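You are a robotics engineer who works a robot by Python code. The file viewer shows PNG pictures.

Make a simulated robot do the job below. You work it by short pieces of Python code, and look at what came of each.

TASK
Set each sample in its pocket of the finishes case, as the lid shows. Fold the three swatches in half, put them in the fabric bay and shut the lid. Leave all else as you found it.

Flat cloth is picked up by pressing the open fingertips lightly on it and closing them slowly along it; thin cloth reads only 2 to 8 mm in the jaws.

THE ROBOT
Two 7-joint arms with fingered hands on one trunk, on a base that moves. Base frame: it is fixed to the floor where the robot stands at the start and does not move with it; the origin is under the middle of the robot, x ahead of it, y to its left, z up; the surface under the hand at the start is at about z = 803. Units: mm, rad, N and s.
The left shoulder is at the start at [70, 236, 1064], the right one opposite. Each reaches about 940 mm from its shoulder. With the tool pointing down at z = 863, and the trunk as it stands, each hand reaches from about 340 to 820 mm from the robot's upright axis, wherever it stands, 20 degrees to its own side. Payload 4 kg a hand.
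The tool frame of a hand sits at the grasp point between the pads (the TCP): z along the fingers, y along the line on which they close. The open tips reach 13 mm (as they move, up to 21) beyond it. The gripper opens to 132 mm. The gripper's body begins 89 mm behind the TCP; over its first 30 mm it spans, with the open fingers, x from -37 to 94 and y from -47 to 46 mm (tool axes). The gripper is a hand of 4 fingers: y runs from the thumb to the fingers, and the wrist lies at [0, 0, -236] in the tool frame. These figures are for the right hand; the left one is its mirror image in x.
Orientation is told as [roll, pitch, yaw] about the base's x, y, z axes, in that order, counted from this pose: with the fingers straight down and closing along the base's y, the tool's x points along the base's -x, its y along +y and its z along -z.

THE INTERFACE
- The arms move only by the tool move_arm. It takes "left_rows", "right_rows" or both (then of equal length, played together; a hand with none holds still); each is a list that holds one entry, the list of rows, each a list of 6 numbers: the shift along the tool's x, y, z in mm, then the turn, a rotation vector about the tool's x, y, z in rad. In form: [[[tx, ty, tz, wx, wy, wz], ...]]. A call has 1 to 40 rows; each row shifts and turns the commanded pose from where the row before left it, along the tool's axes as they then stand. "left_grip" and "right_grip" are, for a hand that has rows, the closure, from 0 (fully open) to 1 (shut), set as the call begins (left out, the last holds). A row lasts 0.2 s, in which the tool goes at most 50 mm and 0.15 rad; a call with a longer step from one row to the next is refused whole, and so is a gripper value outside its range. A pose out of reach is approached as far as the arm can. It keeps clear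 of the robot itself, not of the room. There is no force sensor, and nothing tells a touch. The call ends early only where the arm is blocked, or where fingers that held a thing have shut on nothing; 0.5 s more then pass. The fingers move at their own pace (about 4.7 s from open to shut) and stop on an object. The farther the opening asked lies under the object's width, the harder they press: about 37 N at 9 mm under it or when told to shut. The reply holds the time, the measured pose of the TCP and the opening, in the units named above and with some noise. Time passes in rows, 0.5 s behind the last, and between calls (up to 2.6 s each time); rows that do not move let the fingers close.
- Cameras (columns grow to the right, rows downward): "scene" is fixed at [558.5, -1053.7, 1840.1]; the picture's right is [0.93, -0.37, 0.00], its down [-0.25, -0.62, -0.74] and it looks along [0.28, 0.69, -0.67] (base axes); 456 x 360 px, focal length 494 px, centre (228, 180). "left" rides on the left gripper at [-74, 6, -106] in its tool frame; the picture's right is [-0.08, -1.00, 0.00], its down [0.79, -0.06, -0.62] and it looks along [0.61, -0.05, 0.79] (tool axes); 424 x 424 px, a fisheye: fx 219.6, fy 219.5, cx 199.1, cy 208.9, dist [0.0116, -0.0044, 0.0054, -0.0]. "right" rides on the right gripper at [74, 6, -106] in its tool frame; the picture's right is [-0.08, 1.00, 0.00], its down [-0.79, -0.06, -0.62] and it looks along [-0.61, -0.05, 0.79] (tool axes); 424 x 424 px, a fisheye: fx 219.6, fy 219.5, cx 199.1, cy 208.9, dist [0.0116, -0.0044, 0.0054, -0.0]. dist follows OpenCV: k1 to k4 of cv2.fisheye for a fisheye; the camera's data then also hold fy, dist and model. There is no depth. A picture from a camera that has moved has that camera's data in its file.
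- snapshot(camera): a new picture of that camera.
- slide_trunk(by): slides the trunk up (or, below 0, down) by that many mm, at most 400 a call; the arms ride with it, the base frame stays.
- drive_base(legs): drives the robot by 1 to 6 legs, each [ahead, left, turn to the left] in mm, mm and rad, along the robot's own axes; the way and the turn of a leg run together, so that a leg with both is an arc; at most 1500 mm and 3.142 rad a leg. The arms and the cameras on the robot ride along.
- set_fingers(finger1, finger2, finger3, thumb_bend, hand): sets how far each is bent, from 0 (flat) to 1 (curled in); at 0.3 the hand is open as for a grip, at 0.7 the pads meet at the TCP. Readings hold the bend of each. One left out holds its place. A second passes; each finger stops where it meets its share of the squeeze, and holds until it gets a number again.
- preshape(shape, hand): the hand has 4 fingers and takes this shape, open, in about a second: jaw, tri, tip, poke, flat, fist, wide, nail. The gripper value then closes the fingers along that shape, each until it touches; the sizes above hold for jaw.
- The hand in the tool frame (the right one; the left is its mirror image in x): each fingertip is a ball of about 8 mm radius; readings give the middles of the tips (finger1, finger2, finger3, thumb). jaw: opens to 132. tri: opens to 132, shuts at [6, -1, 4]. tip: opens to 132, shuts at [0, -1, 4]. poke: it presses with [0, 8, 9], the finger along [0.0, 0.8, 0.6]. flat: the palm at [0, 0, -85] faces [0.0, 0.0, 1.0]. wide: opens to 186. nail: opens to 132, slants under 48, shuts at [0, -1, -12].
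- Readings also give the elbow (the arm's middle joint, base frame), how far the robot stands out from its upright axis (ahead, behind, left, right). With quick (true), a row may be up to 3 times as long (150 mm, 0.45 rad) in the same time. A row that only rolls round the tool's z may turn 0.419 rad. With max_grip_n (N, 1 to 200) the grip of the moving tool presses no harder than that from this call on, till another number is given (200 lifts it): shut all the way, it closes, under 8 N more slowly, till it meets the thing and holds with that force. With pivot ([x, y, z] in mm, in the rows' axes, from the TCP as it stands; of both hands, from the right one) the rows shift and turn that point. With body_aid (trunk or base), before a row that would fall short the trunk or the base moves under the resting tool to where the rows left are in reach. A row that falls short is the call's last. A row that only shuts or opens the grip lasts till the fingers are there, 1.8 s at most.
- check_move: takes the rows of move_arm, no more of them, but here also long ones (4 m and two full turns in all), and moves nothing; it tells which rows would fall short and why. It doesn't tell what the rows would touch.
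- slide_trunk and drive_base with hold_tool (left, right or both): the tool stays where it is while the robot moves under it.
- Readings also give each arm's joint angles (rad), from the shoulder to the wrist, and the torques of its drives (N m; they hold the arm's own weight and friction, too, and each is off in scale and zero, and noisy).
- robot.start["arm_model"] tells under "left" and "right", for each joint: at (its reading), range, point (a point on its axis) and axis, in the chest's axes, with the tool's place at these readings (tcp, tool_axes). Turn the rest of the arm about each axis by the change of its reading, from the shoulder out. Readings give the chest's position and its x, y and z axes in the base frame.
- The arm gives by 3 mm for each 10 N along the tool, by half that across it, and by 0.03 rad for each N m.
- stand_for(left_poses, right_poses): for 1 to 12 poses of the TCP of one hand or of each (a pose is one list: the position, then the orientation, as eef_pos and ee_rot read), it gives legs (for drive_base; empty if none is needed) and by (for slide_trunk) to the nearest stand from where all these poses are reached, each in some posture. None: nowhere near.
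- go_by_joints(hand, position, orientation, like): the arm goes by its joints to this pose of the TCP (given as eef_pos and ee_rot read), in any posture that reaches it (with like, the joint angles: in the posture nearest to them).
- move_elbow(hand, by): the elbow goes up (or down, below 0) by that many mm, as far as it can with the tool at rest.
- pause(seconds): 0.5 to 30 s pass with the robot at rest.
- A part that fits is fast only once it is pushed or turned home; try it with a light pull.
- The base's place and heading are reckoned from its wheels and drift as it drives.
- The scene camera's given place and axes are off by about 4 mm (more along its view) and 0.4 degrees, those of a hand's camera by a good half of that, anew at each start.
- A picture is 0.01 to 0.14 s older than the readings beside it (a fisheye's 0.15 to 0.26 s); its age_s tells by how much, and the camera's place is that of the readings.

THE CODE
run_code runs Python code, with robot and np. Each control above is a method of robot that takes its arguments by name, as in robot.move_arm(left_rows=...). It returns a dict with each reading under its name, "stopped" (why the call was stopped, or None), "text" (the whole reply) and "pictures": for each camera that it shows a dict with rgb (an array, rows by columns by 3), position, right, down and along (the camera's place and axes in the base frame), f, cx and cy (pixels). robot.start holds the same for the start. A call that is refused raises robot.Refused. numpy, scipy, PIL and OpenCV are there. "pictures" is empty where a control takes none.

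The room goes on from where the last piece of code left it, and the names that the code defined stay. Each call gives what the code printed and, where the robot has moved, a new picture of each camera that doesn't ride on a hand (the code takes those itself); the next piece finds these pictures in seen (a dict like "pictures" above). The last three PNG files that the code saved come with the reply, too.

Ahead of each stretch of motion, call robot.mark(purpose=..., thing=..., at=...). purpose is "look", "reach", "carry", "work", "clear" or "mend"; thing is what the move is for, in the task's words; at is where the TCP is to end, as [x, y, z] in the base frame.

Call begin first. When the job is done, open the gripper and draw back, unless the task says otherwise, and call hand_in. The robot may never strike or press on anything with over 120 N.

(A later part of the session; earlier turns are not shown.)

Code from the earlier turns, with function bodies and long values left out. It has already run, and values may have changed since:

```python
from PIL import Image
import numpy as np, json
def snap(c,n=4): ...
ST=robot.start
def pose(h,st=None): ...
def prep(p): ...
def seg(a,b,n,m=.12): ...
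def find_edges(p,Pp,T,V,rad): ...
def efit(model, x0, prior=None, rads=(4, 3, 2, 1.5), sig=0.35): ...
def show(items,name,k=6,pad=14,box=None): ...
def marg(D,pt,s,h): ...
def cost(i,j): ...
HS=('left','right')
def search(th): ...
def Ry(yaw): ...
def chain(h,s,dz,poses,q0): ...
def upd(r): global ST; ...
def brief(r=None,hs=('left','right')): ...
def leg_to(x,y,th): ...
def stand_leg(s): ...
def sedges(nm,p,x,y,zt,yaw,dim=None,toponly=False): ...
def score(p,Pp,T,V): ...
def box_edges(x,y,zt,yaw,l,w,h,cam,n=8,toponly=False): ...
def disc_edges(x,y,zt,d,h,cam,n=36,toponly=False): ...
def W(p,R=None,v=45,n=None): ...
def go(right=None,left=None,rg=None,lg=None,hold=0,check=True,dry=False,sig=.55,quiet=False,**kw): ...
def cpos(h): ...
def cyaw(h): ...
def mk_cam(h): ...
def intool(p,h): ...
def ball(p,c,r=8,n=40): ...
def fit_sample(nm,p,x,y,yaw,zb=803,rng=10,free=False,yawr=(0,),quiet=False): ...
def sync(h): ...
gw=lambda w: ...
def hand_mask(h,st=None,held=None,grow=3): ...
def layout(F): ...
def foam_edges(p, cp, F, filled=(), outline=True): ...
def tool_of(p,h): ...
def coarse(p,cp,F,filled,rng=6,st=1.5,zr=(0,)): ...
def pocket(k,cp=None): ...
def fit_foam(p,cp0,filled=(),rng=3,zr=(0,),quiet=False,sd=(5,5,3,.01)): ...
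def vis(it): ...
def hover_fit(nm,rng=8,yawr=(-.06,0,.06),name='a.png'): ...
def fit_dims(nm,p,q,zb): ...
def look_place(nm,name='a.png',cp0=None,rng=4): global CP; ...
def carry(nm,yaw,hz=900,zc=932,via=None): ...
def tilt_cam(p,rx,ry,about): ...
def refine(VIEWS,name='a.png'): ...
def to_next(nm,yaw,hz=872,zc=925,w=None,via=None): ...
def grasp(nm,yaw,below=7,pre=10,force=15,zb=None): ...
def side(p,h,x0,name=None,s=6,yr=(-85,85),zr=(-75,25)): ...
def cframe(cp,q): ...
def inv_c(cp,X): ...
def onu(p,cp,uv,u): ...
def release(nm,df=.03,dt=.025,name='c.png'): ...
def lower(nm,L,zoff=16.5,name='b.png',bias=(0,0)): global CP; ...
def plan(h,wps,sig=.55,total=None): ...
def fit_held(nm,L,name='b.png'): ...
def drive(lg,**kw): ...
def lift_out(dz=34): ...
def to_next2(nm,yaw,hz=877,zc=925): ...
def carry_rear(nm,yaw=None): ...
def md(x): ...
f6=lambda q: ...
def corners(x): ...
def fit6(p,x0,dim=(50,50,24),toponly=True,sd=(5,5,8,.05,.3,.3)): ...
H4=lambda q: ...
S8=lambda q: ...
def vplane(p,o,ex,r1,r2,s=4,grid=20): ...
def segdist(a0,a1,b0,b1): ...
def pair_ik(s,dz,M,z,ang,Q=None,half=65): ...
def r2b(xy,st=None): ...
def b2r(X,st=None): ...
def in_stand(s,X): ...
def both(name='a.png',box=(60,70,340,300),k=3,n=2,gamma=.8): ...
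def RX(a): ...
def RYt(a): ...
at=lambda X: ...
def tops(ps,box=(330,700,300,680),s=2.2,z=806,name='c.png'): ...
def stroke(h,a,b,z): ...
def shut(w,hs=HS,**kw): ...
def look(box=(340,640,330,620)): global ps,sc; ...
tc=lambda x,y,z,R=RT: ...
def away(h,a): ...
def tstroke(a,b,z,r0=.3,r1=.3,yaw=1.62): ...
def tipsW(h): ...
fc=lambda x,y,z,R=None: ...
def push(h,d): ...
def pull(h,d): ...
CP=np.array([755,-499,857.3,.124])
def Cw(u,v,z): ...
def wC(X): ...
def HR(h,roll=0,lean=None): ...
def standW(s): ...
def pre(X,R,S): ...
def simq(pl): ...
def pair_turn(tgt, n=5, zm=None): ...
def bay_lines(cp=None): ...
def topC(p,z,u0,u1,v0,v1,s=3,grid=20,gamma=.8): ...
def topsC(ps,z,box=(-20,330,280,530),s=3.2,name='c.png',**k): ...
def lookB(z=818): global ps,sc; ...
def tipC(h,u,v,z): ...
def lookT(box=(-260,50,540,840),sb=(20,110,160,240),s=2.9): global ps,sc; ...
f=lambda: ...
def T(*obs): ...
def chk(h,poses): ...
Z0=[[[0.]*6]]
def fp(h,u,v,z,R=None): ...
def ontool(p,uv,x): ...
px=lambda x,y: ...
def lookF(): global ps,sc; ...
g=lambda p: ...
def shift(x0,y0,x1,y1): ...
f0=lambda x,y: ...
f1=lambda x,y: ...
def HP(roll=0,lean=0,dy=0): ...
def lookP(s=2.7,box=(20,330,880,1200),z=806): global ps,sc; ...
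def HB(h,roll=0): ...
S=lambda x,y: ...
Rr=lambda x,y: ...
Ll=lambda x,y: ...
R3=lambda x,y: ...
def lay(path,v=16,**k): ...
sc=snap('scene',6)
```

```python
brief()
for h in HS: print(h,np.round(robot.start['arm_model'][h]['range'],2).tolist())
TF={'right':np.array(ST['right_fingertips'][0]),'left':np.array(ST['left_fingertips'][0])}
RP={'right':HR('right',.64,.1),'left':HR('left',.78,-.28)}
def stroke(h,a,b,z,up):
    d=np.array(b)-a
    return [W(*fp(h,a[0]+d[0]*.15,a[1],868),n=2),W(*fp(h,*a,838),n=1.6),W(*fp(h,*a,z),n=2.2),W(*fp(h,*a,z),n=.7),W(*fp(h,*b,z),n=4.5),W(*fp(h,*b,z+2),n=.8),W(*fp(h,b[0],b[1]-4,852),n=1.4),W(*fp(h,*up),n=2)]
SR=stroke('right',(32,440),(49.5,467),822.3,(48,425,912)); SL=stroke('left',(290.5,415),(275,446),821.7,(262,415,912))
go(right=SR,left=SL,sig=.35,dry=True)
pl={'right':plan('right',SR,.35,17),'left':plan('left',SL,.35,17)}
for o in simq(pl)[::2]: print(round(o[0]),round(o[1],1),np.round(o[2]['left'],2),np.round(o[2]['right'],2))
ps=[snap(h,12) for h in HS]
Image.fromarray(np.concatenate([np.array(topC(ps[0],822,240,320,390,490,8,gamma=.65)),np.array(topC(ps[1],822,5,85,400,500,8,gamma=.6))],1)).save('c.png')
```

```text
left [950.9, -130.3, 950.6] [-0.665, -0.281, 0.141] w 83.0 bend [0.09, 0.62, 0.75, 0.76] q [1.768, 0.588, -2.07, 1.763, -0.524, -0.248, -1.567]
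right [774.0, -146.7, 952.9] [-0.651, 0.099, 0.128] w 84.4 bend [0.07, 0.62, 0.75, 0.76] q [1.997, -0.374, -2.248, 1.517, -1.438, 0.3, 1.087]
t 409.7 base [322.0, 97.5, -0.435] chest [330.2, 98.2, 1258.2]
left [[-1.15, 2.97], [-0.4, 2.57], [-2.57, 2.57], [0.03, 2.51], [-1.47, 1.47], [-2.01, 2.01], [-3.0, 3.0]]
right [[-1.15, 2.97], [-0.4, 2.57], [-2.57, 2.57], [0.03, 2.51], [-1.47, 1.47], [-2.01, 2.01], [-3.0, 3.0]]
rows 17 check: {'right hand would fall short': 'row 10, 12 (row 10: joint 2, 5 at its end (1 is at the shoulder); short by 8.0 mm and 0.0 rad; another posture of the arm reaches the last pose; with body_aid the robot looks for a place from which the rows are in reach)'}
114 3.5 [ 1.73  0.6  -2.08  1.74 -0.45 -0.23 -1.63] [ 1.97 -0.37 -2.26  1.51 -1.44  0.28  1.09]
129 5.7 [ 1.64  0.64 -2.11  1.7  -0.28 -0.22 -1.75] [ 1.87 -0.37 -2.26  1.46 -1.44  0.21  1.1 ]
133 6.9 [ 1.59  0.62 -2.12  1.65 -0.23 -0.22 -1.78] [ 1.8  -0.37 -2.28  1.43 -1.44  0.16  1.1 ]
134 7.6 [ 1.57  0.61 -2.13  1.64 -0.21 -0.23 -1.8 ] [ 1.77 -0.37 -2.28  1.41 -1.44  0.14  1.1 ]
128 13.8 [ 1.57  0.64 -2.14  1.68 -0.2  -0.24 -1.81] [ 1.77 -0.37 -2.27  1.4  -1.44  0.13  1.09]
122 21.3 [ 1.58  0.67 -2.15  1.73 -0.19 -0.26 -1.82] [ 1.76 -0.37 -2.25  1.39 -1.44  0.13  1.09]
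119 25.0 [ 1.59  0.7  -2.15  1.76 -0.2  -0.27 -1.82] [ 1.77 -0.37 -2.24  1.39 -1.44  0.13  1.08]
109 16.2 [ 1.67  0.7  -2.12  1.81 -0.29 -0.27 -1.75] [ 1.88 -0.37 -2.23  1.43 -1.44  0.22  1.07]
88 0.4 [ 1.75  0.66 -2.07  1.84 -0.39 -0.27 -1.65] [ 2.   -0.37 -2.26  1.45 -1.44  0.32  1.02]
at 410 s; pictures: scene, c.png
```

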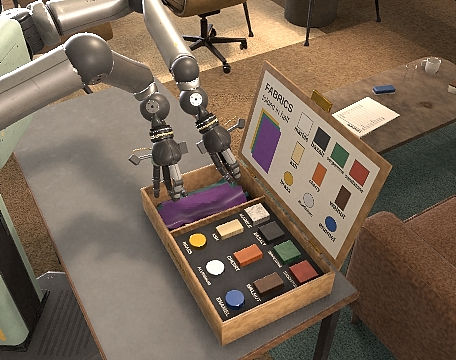

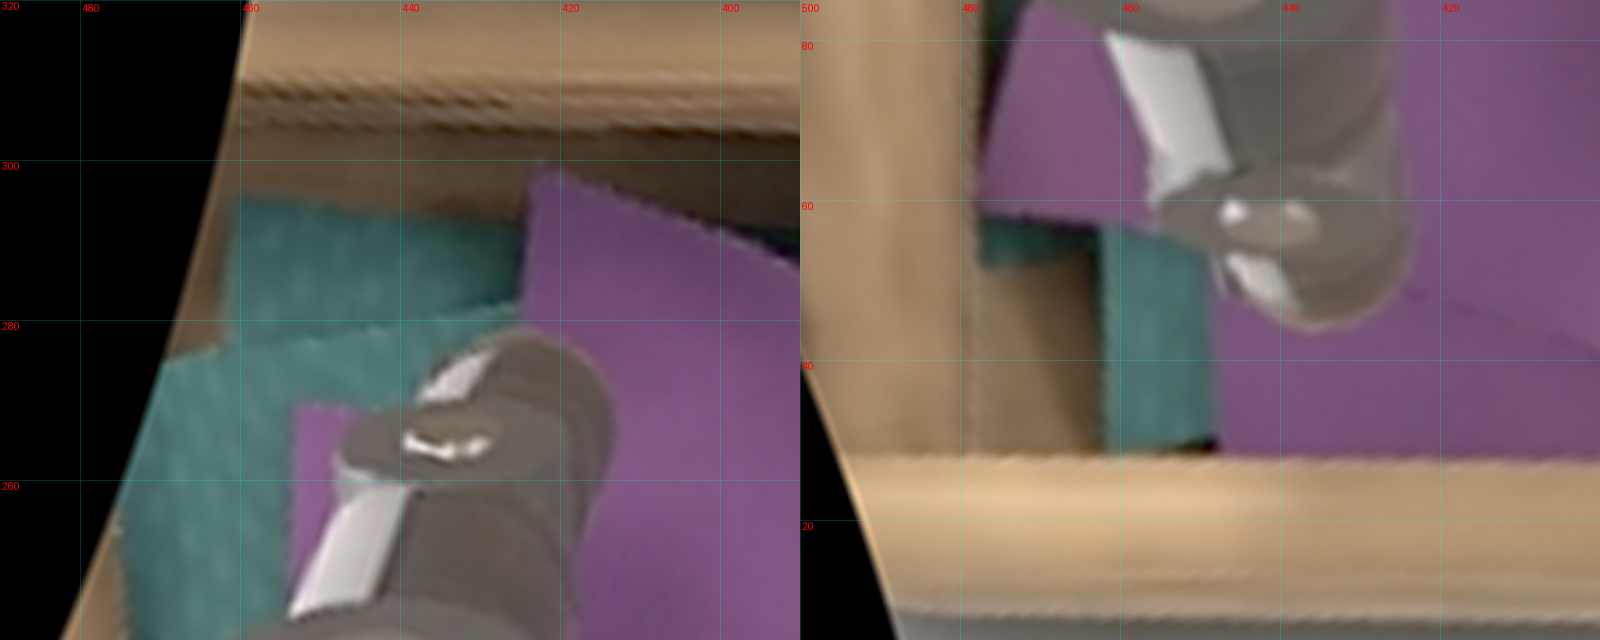

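```python
for ro,le,ya in [(.55,.1,0),(.6,.1,0),(.6,.2,0),(.6,.1,.2),(.6,.1,-.2),(.64,.1,.3),(.64,.1,-.3),(.6,.25,.2),(.6,.25,-.2)]:
    RP['right']=Ry(CP[3]+ya)@RYt(le)@RX(ro)
    SR=stroke('right',(32,440),(49.5,467),822.3,(48,425,912))
    pl={'right':plan('right',SR,.35,17),'left':plan('left',SL,.35,17)}
    o=simq(pl); p,R=fp('right',32,440,825)
    print(ro,le,ya,'err',round(max(x[1] for x in o[3:]),1),'dist',round(min(x[0] for x in o)),np.round(o[12][2]['right'],2),'f2',np.round(wC(p+R@np.array(ST['right_fingertips'][1]))),'th',np.round(wC(p+R@np.array(ST['right_fingertips'][3]))),'pip',np.round(wC(p+R@np.array([32,61,-53]))))
```

```text
0.55 0.1 0 err 4.7 dist 97 [ 1.74 -0.37 -2.23  1.32 -1.44  0.15  1.03] f2 [ 58. 368. 851.] th [ 60. 355. 869.] pip [ 29. 434. 884.]
0.6 0.1 0 err 15.8 dist 91 [ 1.76 -0.37 -2.23  1.36 -1.44  0.14  1.06] f2 [ 58. 370. 855.] th [ 61. 357. 873.] pip [ 29. 436. 884.]
0.6 0.2 0 err 29.8 dist 78 [ 1.75 -0.37 -2.25  1.3  -1.44  0.21  0.95] f2 [ 61. 370. 852.] th [ 65. 357. 870.] pip [ 35. 436. 884.]
0.6 0.1 0.2 err 11.2 dist 98 [ 1.74 -0.37 -2.2   1.38 -1.44  0.02  0.92] f2 [ 72. 376. 855.] th [ 77. 365. 873.] pip [ 30. 436. 884.]
0.6 0.1 -0.2 err 17.9 dist 88 [ 1.77 -0.37 -2.26  1.34 -1.44  0.27  1.2 ] f2 [ 44. 366. 855.] th [ 44. 353. 873.] pip [ 29. 437. 884.]
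0.64 0.1 0.3 err 16.1 dist 102 [ 1.75 -0.37 -2.19  1.42 -1.44 -0.06  0.88] f2 [ 78. 382. 857.] th [ 83. 372. 876.] pip [ 30. 438. 884.]
0.64 0.1 -0.3 err 27.9 dist 88 [ 1.78 -0.37 -2.28  1.35 -1.44  0.32  1.29] f2 [ 37. 366. 857.] th [ 36. 355. 876.] pip [ 29. 440. 884.]
0.6 0.25 0.2 err 35.7 dist 75 [ 1.73 -0.37 -2.22  1.3  -1.44  0.1   0.77] f2 [ 76. 377. 850.] th [ 83. 366. 868.] pip [ 39. 438. 884.]
0.6 0.25 -0.2 err 36.3 dist 81 [ 1.75 -0.37 -2.3   1.25 -1.44  0.37  1.04] f2 [ 48. 365. 850.] th [ 50. 352. 868.] pip [ 37. 435. 884.]
at 410 s; pictures: none, as the robot has not moved
```

```python
for ro,le,ya in [(.58,.02,0),(.58,.02,.15),(.6,.0,.2),(.6,.02,.3),(.56,.02,.2),(.62,-.02,.3)]:
    RP['right']=Ry(CP[3]+ya)@RYt(le)@RX(ro)
    SR=stroke('right',(32.5,440),(49.5,467),822.3,(46,425,912))
    pl={'right':plan('right',SR,.35,17),'left':plan('left',SL,.35,17)}
    o=simq(pl); p,R=fp('right',32.5,440,825)
    print(ro,le,ya,'err',round(max(x[1] for x in o[3:]),1),'dist',round(min(x[0] for x in o)),np.round(o[12][2]['right'],2),'f2',np.round(wC(p+R@np.array(ST['right_fingertips'][1]))),'th',np.round(wC(p+R@np.array(ST['right_fingertips'][3]))),'pip',np.round(wC(p+R@np.array([32,61,-53]))),'dip',np.round(wC(p+R@np.array([31.5,82,-25]))),'cam',np.round(wC(p+R@np.array([95,6,-100]))))
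```

```text
0.58 0.02 0 err 1.5 dist 113 [ 1.76 -0.37 -2.22  1.4  -1.44  0.09  1.15] f2 [ 56. 369. 855.] th [ 57. 356. 874.] pip [ 25. 435. 884.] dip [ 25. 438. 849.] cam [-37. 415. 954.]
0.58 0.02 0.15 err 0.0 dist 118 [ 1.77 -0.37 -2.21  1.43 -1.41  0.01  1.05] f2 [ 67. 373. 855.] th [ 69. 361. 874.] pip [ 26. 434. 884.] dip [ 25. 436. 849.] cam [-32. 405. 954.]
0.6 0.0 0.2 err 0.0 dist 121 [ 1.77 -0.37 -2.21  1.47 -1.41 -0.04  1.05] f2 [ 69. 376. 857.] th [ 72. 364. 876.] pip [ 25. 435. 884.] dip [ 25. 436. 849.] cam [-33. 404. 953.]
0.6 0.02 0.3 err 0.0 dist 120 [ 1.77 -0.37 -2.2   1.47 -1.39 -0.07  0.96] f2 [ 76. 380. 857.] th [ 81. 368. 875.] pip [ 26. 434. 884.] dip [ 26. 436. 849.] cam [-27. 398. 955.]
0.56 0.02 0.2 err 0.0 dist 119 [ 1.8  -0.37 -2.24  1.47 -1.34  0.03  1.03] f2 [ 70. 375. 854.] th [ 73. 362. 872.] pip [ 26. 433. 884.] dip [ 26. 436. 849.] cam [-30. 399. 954.]
0.62 -0.02 0.3 err 0.0 dist 123 [ 1.79 -0.37 -2.21  1.52 -1.38 -0.11  1.03] f2 [ 75. 380. 859.] th [ 78. 369. 878.] pip [ 24. 435. 883.] dip [ 25. 436. 849.] cam [-33. 399. 952.]
at 410 s; pictures: none, as the robot has not moved
```

```python
RP['right']=Ry(CP[3]+.25)@RYt(.02)@RX(.6)
SR=stroke('right',(32.5,440),(50,468),822.3,(46,425,912)); SL=stroke('left',(290.5,415),(275,446),821.7,(274,405,915))
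SC1=snap('scene',8)
robot.mark(purpose='mend',thing='purple swatch',at=fp('left',275,446,822)[0].tolist())
r=go(right=SR,left=SL,sig=.35)
for h in HS: print(h,ST[h+'_bend'],ST[h+'_fingertips'][0], np.round([wC(t) for t in tipsW(h)],1)[0])
lookF()
A_,B_=g(SC1),g(sc)
for nm,b in dict(samples_near=(205,275,260,320),samples_far=(240,200,290,260),brass=(180,228,215,255)).items(): print(nm,shift(*b))
```

```text
right rows 17 at [ 801.3 -137.8  958. ] rot [-0.578, 0.009, 0.375] err [-0.1  2.9 -2.8] [ 0.024 -0.002  0.001] w 83.6 bend [0.08, 0.62, 0.75, 0.77] t 413.6
left rows 17 at [ 949.5 -138.3  969.2] rot [-0.773, -0.277, 0.134] err [2.4 1.9 0.5] [0.006 0.004 0.012] w 83.8 bend [0.08, 0.62, 0.75, 0.76] t 413.6
left [0.08, 0.62, 0.75, 0.76] [-22.6, 95.6, -6.8] [275.5 407.5 915.9]
right [0.08, 0.62, 0.75, 0.77] [22.7, 96.0, -7.0] [ 47.3 428.5 911.6]
samples_near (array([-0.01, -0.01], dtype=float32), 0.999)
samples_far (array([-0.  ,  0.01], dtype=float32), 0.999)
brass (array([0.  , 0.01], dtype=float32), 1.0)
at 414 s; pictures: scene, b.png, c.png, a.png
```

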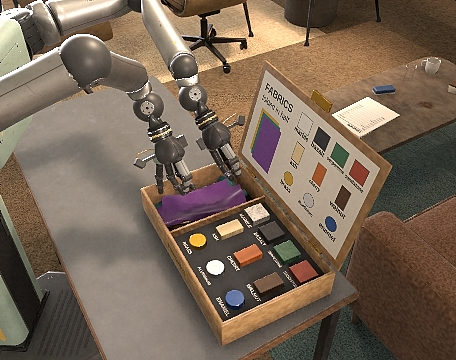

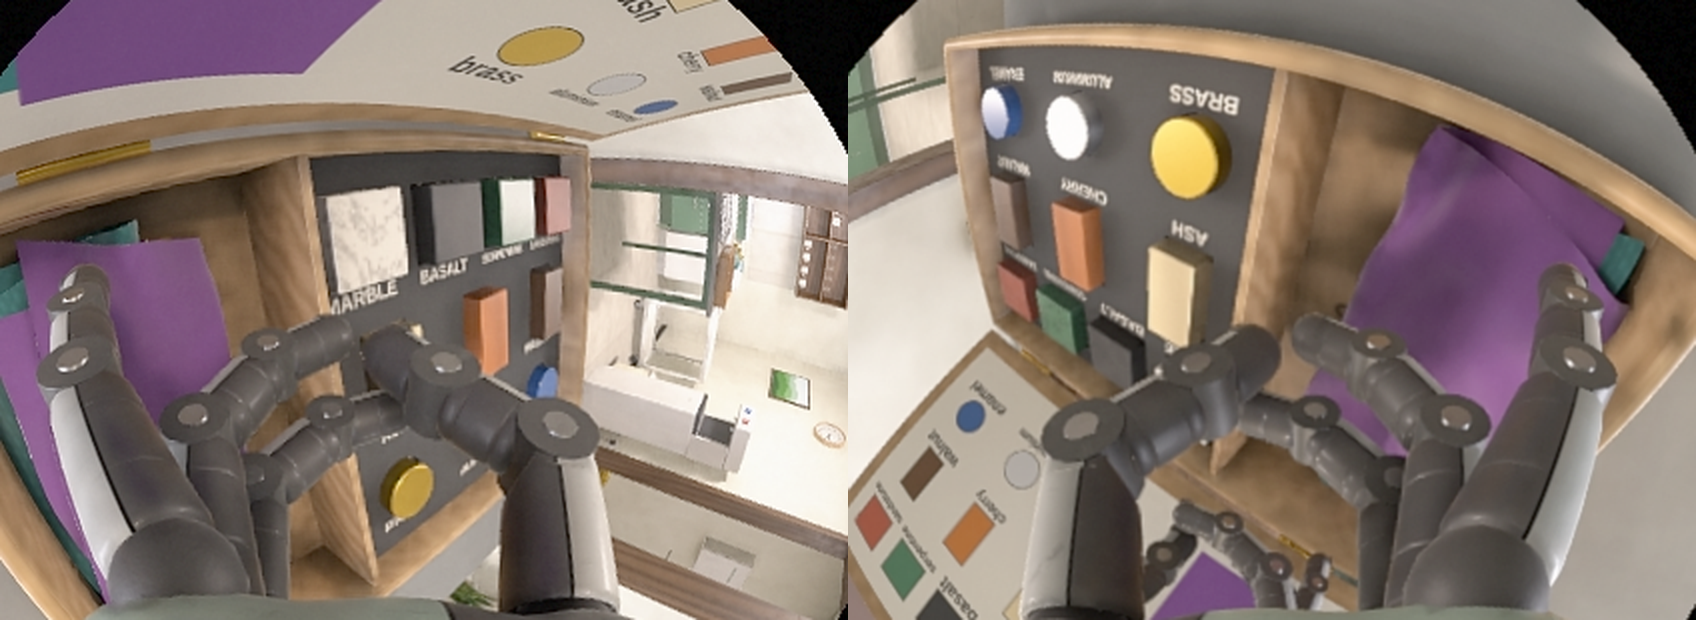

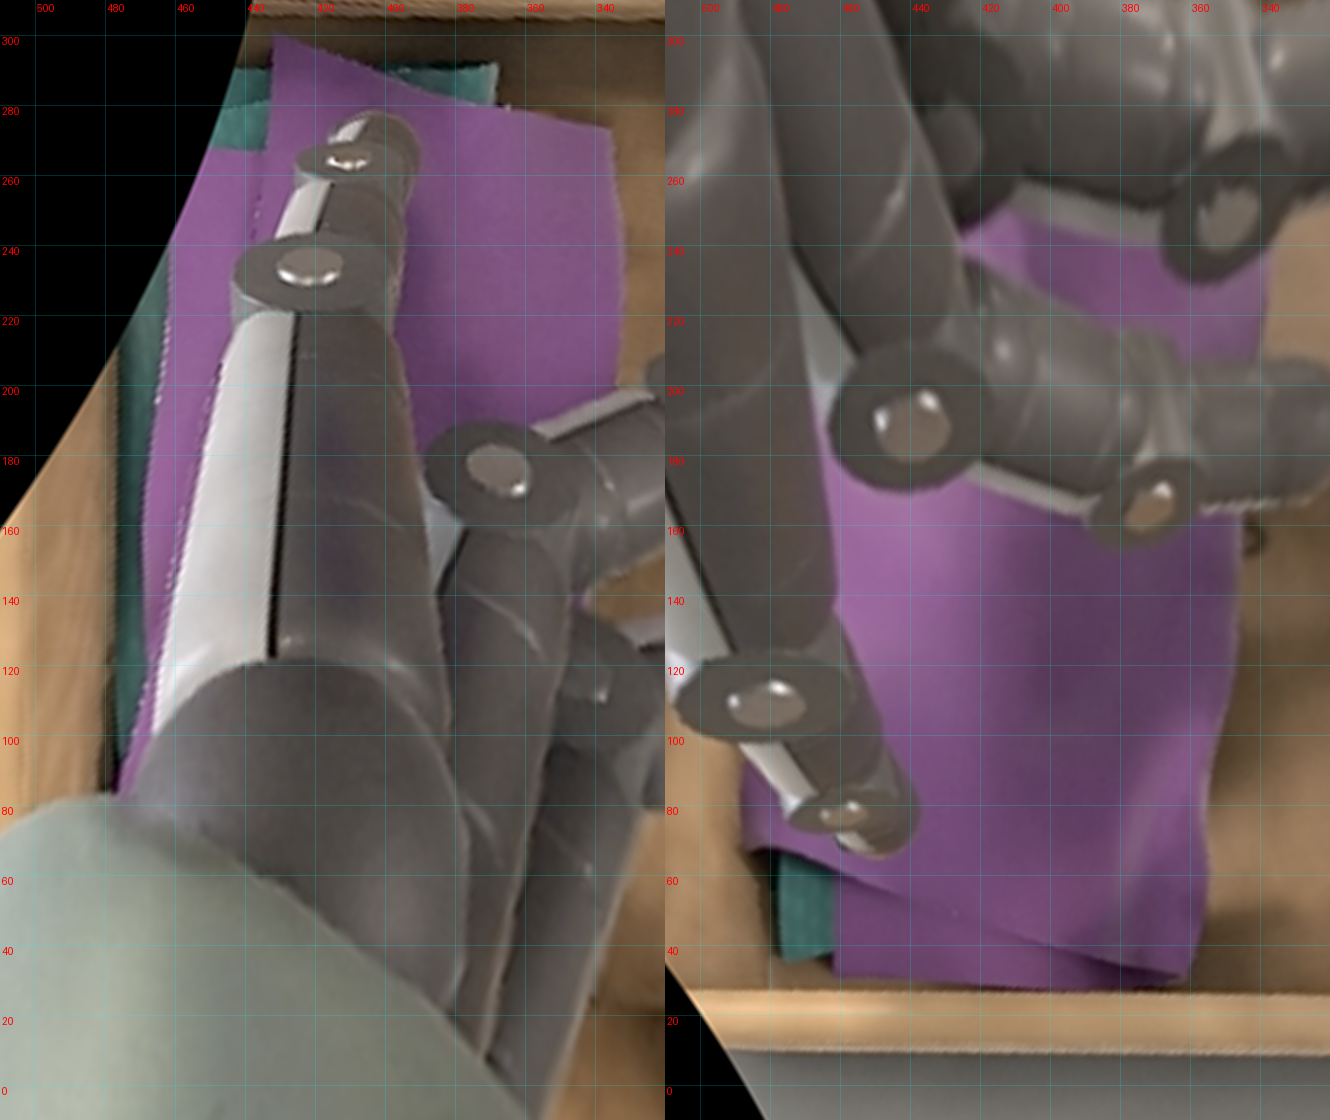

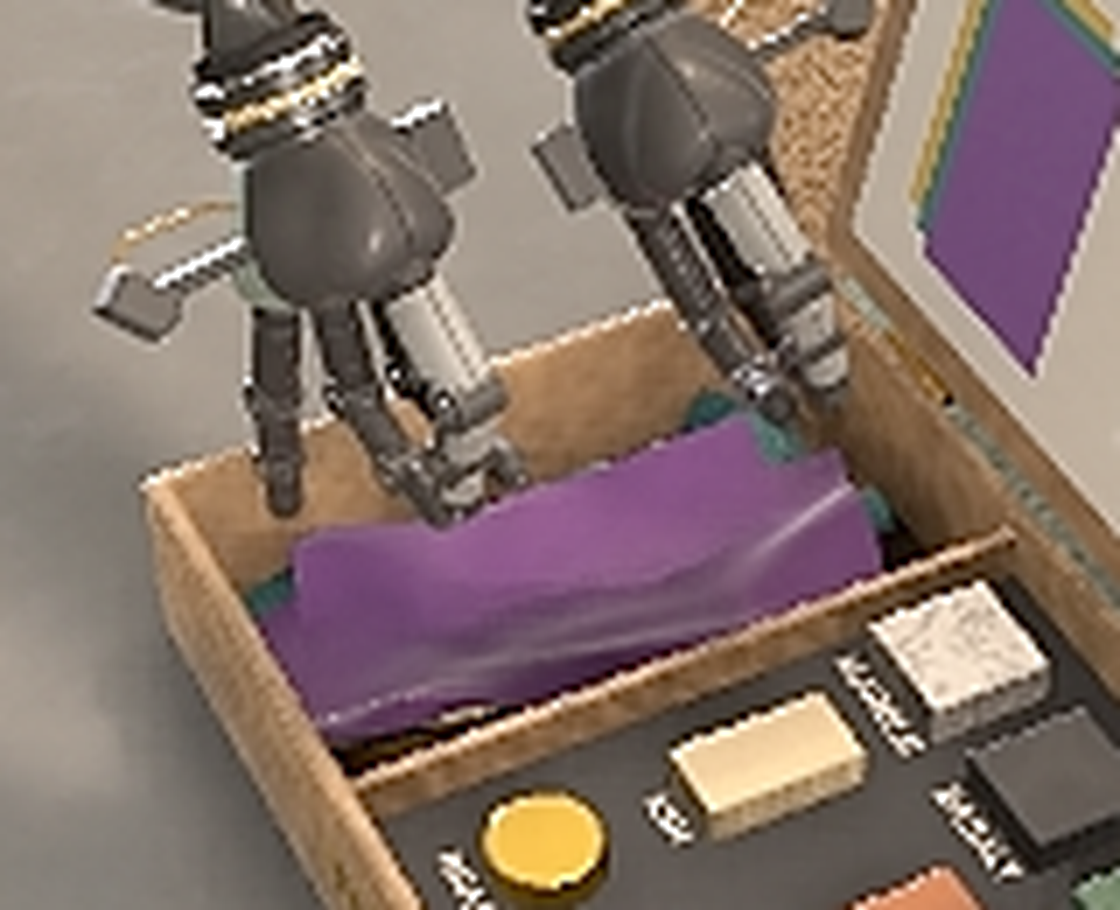

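```python
def handpts(h,p,R):
    s=1 if h=='right' else -1
    P=[]  # spheres (x,y,z,r) in the tool frame
    for z in (-100,-115,-130): P.append((0,0,z,44))
    for z in (-160,-190,-236): P.append((0,0,z,40))
    for z in (-112,-132): P.append((-s*44,0,z,12))
    for x in (55,70,82): P.append((s*x,6,-118,16))
    P=np.array(P,float); return p+P[:,:3]@R.T,P[:,3]
def hgap(a,b):
    (A,ra),(B,rb)=handpts('left',*a),handpts('right',*b)
    return (np.linalg.norm(A[:,None]-B[None],axis=2)-ra[:,None]-rb[None]).min()
def lidgap(h,p,R):
    A,r=handpts(h,p,R); X=np.array([wC(x) for x in A]); return ((316+.28*(X[:,2]-895)-X[:,0])*.963-r).min()
res=[]
for ul in (180,195,210):
  for lr in (-.5,-.62,-.72):
    for rr in (.3,.45):
      for yr in (0,.3,-.3):
        for ll,rl,yl in ((-.24,.62,0),(-.24,.7,0),(-.16,.65,.35),(-.2,.65,-.3)):
            Rr=Ry(CP[3]+yr)@RYt(lr)@RX(rr); Rl=Ry(CP[3]+yl)@RYt(ll)@RX(rl)
            a=fp('left',293,436,823,Rl); b=fp('right',ul,458,829,Rr)
            cam=wC(b[0]+Rr@np.array([95,6,-100])); f2=wC(b[0]+Rr@np.array(ST['right_fingertips'][1])); pip=wC(b[0]+Rr@np.array([23,61,-53]))
            res.append((round(hgap(a,b)),round(lidgap('left',*a)),ul,lr,rr,yr,ll,rl,yl,np.round(cam).tolist(),np.round(f2).tolist(),np.round(pip).tolist()))
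for ul in (180,195,210):
    for x in sorted([r_ for r_ in res if r_[2]==ul and r_[1]>5 and r_[9][2]>868],key=lambda r_:-r_[0])[:7]: print(x)
print('now',hgap(pose('left'),pose('right')),lidgap('left',*pose('left')))
```

```text
now 25.844198310856093 52.37853621502552
at 414 s; pictures: none, as the robot has not moved
```

```python
lookF()
for h in HS: print(h, wC(pose(h)[0]), [np.round(wC(t)) for t in tipsW(h)])
```

```text
left [237.61886722 333.87424869 969.2       ] [array([276., 407., 916.]), array([242., 345., 951.]), array([216., 334., 964.]), array([237., 336., 971.])]
right [ 90.61861091 352.70015219 958.        ] [array([ 47., 429., 912.]), array([ 87., 366., 941.]), array([113., 359., 957.]), array([ 91., 354., 960.])]
at 414 s; pictures: b.png, c.png, a.png
```

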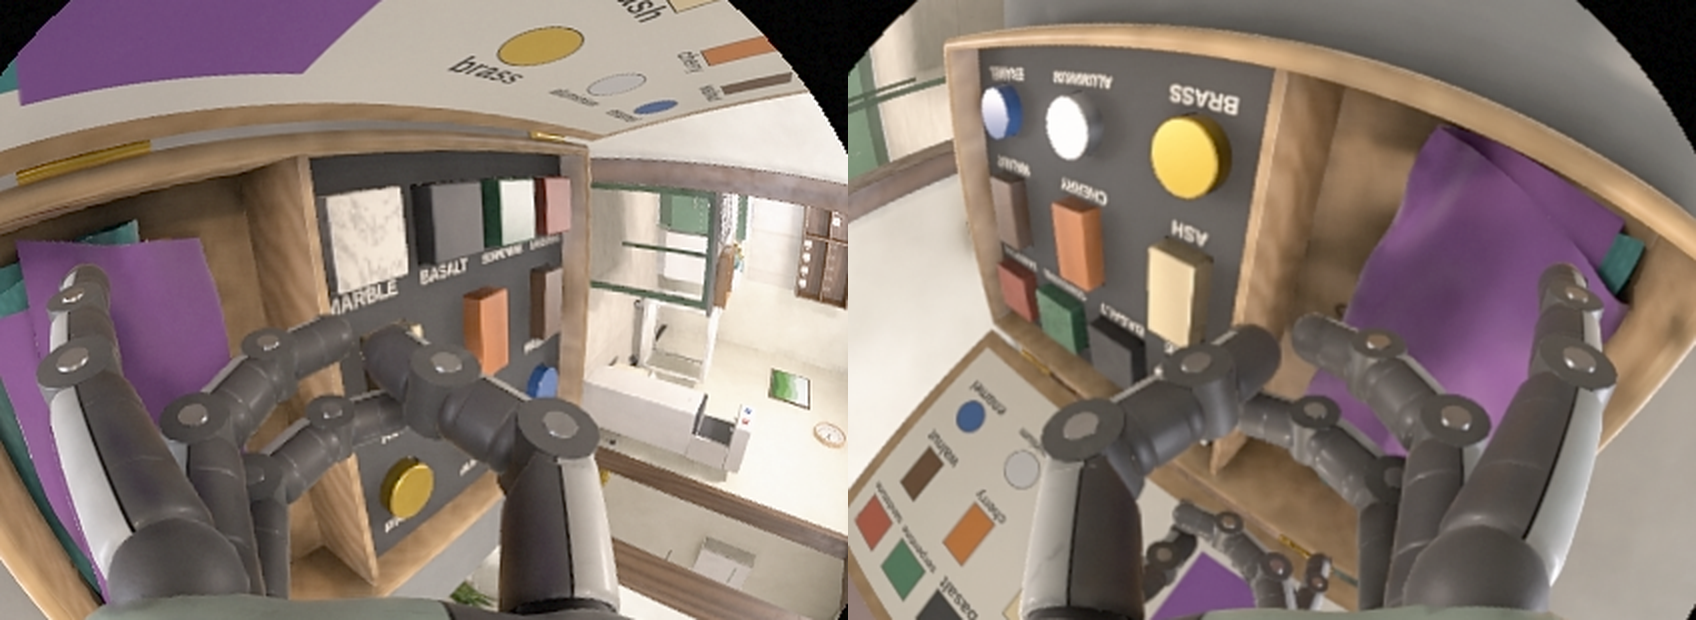

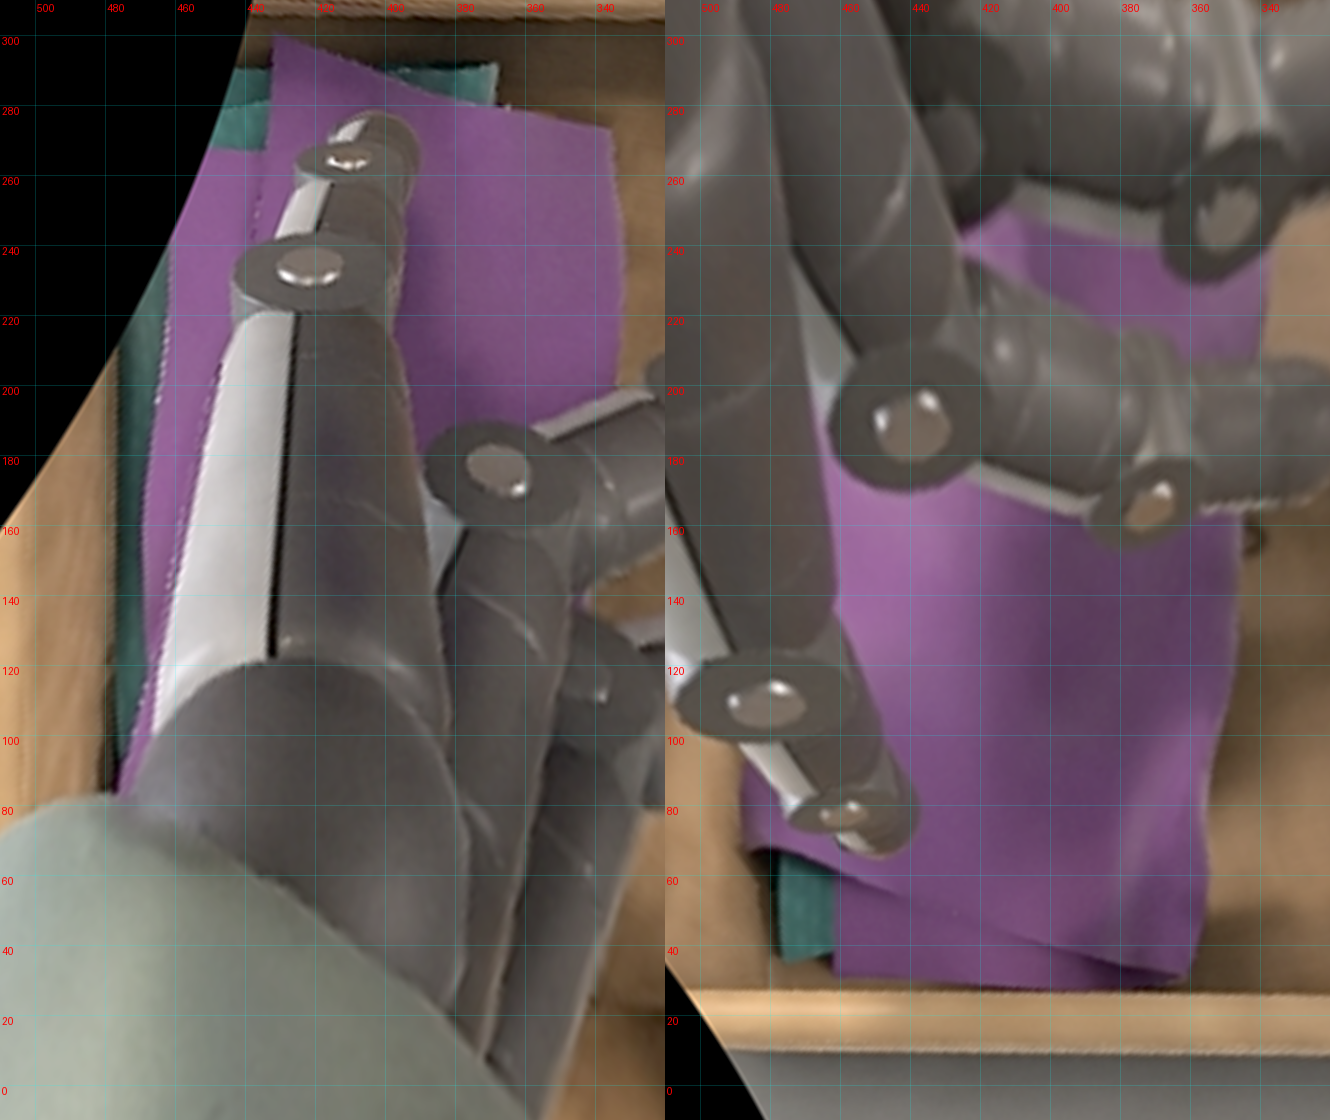

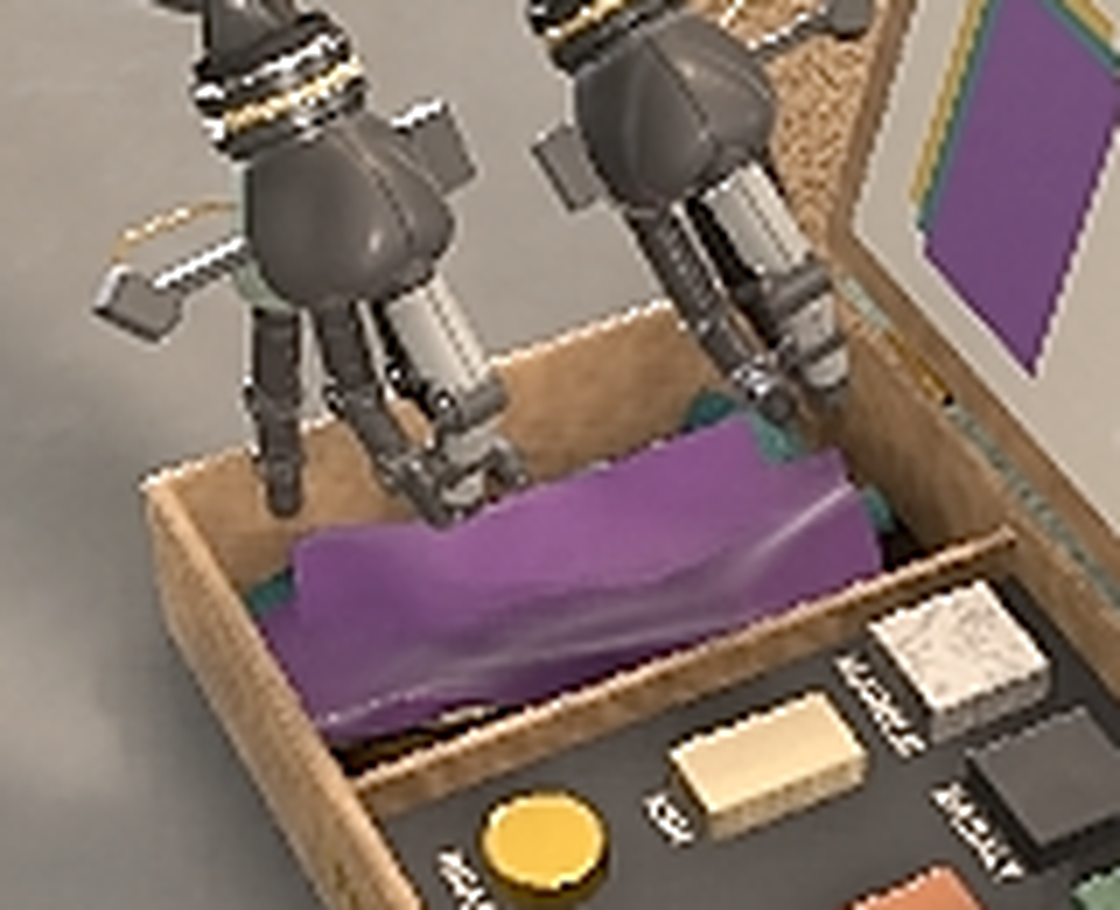

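```python
import sys
for h,S in (('right',SR),('left',SL)):
    print(h,[np.round(wC(w[0]+w[1]@TF[h]),1).tolist() for w in S])
def RR(yaw,lean,roll): return Ry(CP[3]+yaw)@RYt(lean)@RX(roll)
res=[]
for yr in (0,.25):
  for lr in (.02,-.1,-.2,-.3):
    for ll in (-.28,-.22,-.15):
      for rl in (.65,):
        Rr=RR(yr,lr,.6); Rl=RR(0,ll,rl)
        a=fp('left',256,457,826,Rl); b=fp('right',88,453,828,Rr); b2=fp('right',60,428,828,Rr)
        cam=wC(b2[0]+Rr@np.array([90,6,-112]))
        print(yr,lr,ll,'hgap',round(hgap(a,b)),'lid',round(lidgap('left',*a)),'cam',np.round(cam))
print(ST['right_joint angles'], [j['range'] for j in robot.start['arm_model']['right']['joints']] if 'joints' in robot.start['arm_model']['right'] else robot.start['arm_model']['right'].keys())
```

```text
right [[35.1, 440.0, 868.0], [32.5, 440.0, 838.0], [32.5, 440.0, 822.3], [32.5, 440.0, 822.3], [50.0, 468.0, 822.3], [50.0, 468.0, 824.3], [50.0, 464.0, 852.0], [46.0, 425.0, 912.0]]
left [[288.2, 415.0, 868.0], [290.5, 415.0, 838.0], [290.5, 415.0, 821.7], [290.5, 415.0, 821.7], [275.0, 446.0, 821.7], [275.0, 446.0, 823.7], [275.0, 442.0, 852.0], [274.0, 405.0, 915.0]]
0 0.02 -0.28 hgap -22 lid 48 cam [ -4. 412. 968.]
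0 0.02 -0.22 hgap -11 lid 38 cam [ -4. 412. 968.]
0 0.02 -0.15 hgap -4 lid 28 cam [ -4. 412. 968.]
0 -0.1 -0.28 hgap 0 lid 48 cam [-20. 412. 959.]
0 -0.1 -0.22 hgap 7 lid 38 cam [-20. 412. 959.]
0 -0.1 -0.15 hgap 12 lid 28 cam [-20. 412. 959.]
0 -0.2 -0.28 hgap 14 lid 48 cam [-33. 412. 950.]
0 -0.2 -0.22 hgap 18 lid 38 cam [-33. 412. 950.]
0 -0.2 -0.15 hgap 24 lid 28 cam [-33. 412. 950.]
0 -0.3 -0.28 hgap 27 lid 48 cam [-45. 412. 941.]
0 -0.3 -0.22 hgap 31 lid 38 cam [-45. 412. 941.]
0 -0.3 -0.15 hgap 38 lid 28 cam [-45. 412. 941.]
0.25 0.02 -0.28 hgap -25 lid 48 cam [  2. 397. 968.]
0.25 0.02 -0.22 hgap -17 lid 38 cam [  2. 397. 968.]
0.25 0.02 -0.15 hgap -15 lid 28 cam [  2. 397. 968.]
0.25 -0.1 -0.28 hgap -8 lid 48 cam [-14. 393. 959.]
0.25 -0.1 -0.22 hgap -5 lid 38 cam [-14. 393. 959.]
0.25 -0.1 -0.15 hgap 1 lid 28 cam [-14. 393. 959.]
0.25 -0.2 -0.28 hgap 8 lid 48 cam [-26. 390. 950.]
0.25 -0.2 -0.22 hgap 10 lid 38 cam [-26. 390. 950.]
0.25 -0.2 -0.15 hgap 16 lid 28 cam [-26. 390. 950.]
0.25 -0.3 -0.28 hgap 21 lid 48 cam [-37. 387. 941.]
0.25 -0.3 -0.22 hgap 25 lid 38 cam [-37. 387. 941.]
0.25 -0.3 -0.15 hgap 32 lid 28 cam [-37. 387. 941.]
[2.025, -0.25, -2.173, 1.66, -1.337, 0.087, 0.986] dict_keys(['at', 'range', 'point', 'axis', 'slides', 'tcp', 'tool_axes'])
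at 414 s; pictures: none, as the robot has not moved
```

```python
RP['right']=RR(.15,-.27,.62); RP['left']=RR(0,-.2,.65)
a=(86,453); b=(60,427); zd=826.5; pin=(256,457); zp=824.5
NSs=[2.6,1.6,2.0,.8,5,.6,1.4,2]
PR_=[(a[0]-4,a[1]-3,872),(*a,843),(*a,zd),(*a,zd),(*b,zd),(*b,zd+2),(b[0]+2,b[1],858),(62,425,912)]
PL_=[(pin[0]+2,pin[1]-6,872),(*pin,839),(*pin,zp),(*pin,zp),(*pin,zp),(*pin,zp),(pin[0],pin[1]-2,850),(268,415,915)]
SR=[W(*fp('right',*p),n=n) for p,n in zip(PR_,NSs)]; SL=[W(*fp('left',*p),n=n) for p,n in zip(PL_,NSs)]
go(right=SR,left=SL,dry=True,sig=.45)
N=max(len(plan('right',SR,.45)),len(plan('left',SL,.45)))
pl={'right':plan('right',SR,.45,N),'left':plan('left',SL,.45,N)}
o=simq(pl)
for k in range(N):
    print(k,np.round(wC(pl['left'][k][0]+pl['left'][k][1]@TF['left']),1),np.round(wC(pl['right'][k][0]+pl['right'][k][1]@TF['right']),1),round(hgap(pl['left'][k],pl['right'][k])),round(lidgap('left',*pl['left'][k])),round(o[k][0]),round(o[k][1],2),np.round(o[k][2]['right'],2))
print(robot.start['arm_model']['right']['range'])
```

```text
rows 18 check: ok
0 [271.1 413.2 907.3] [ 52.2 429.6 904.4] 25 53 133 0.0 [ 2.01 -0.26 -2.19  1.66 -1.34  0.05  1.04]
1 [265.5 429.6 892. ] [ 64.8 438.5 889.9] 26 50 134 0.0 [ 1.99 -0.27 -2.19  1.69 -1.32 -0.04  1.17]
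2 [260.  445.4 876.2] [ 77.4 447.  875.7] 29 47 133 0.0 [ 1.96 -0.29 -2.2   1.71 -1.31 -0.13  1.3 ]
3 [257.2 453.4 858.1] [ 83.6 451.2 859.8] 28 43 131 0.0 [ 1.92 -0.31 -2.23  1.69 -1.3  -0.17  1.35]
4 [256.2 456.4 840.9] [ 85.6 452.7 844.4] 27 39 128 0.0 [ 1.89 -0.33 -2.25  1.66 -1.29 -0.18  1.35]
5 [256. 457. 832.] [ 86.  453.  835.1] 26 37 128 0.0 [ 1.87 -0.34 -2.27  1.64 -1.28 -0.19  1.35]
6 [256. 457. 826.] [ 86.  453.  828.2] 26 35 128 0.0 [ 1.86 -0.34 -2.28  1.63 -1.27 -0.2   1.35]
7 [256.  457.  824.5] [ 85.  452.  826.5] 27 35 129 0.0 [ 1.85 -0.34 -2.28  1.64 -1.27 -0.21  1.35]
8 [256.  457.  824.5] [ 80.8 447.8 826.5] 32 35 134 0.0 [ 1.86 -0.33 -2.29  1.66 -1.27 -0.21  1.36]
9 [256.  457.  824.5] [ 75.9 442.9 826.5] 39 35 140 0.0 [ 1.86 -0.31 -2.29  1.68 -1.27 -0.22  1.37]
10 [256.  457.  824.5] [ 71.  438.  826.5] 45 35 146 0.0 [ 1.86 -0.3  -2.29  1.71 -1.27 -0.23  1.38]
11 [256.  457.  824.5] [ 66.  433.  826.5] 52 35 152 0.0 [ 1.87 -0.29 -2.3   1.73 -1.27 -0.24  1.38]
12 [256.  457.  824.5] [ 61.5 428.5 826.8] 58 35 157 0.0 [ 1.87 -0.27 -2.3   1.75 -1.26 -0.25  1.39]
13 [256.  456.7 828.7] [ 60.3 427.  833.1] 60 36 159 0.0 [ 1.89 -0.26 -2.29  1.77 -1.27 -0.25  1.39]
14 [256.3 454.6 844.7] [ 61.5 427.  851.4] 59 40 158 0.0 [ 1.93 -0.25 -2.26  1.79 -1.28 -0.22  1.39]
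15 [259.8 442.5 870.2] [ 62.  426.4 874.8] 56 44 157 0.0 [ 1.98 -0.23 -2.22  1.82 -1.3  -0.19  1.38]
16 [265.2 424.2 900. ] [ 62.  425.5 899.5] 55 46 160 0.0 [ 2.03 -0.2  -2.19  1.85 -1.32 -0.15  1.36]
17 [268. 415. 915.] [ 62. 425. 912.] 57 48 162 0.0 [ 2.05 -0.19 -2.17  1.86 -1.32 -0.14  1.36]
[[-1.15192, 2.96706], [-0.40143, 2.56563], [-2.56563, 2.56563], [0.03491, 2.51327], [-1.46608, 1.46608], [-2.00713, 2.00713], [-3.00197, 3.00197]]
at 414 s; pictures: scene
```

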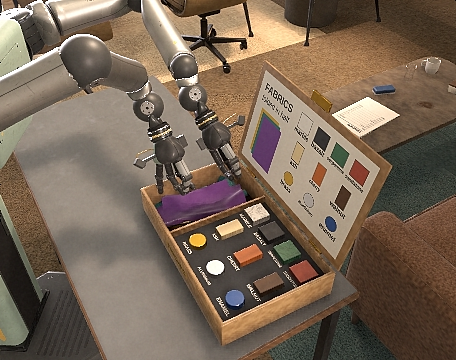

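```python
SCa=snap('scene',8)
robot.mark(purpose='work',thing='purple swatch (square its fold)',at=[float(x) for x in SR[4][0]])
r=go(right=SR,left=SL,sig=.45)
lookF()
```

```text
right rows 18 at [ 794.7 -144.6  963.8] rot [-0.599, -0.277, 0.269] err [-0.3  2.3 -3.6] [ 0.021 -0.001  0.001] w 84.4 bend [0.08, 0.62, 0.75, 0.77] t 417.8
left rows 18 at [ 949.1 -135.8  962. ] rot [-0.644, -0.195, 0.138] err [1.9 1.9 0.1] [0.005 0.006 0.015] w 83.6 bend [0.08, 0.62, 0.75, 0.76] t 417.8
at 418 s; pictures: scene, b.png, c.png, a.png
```

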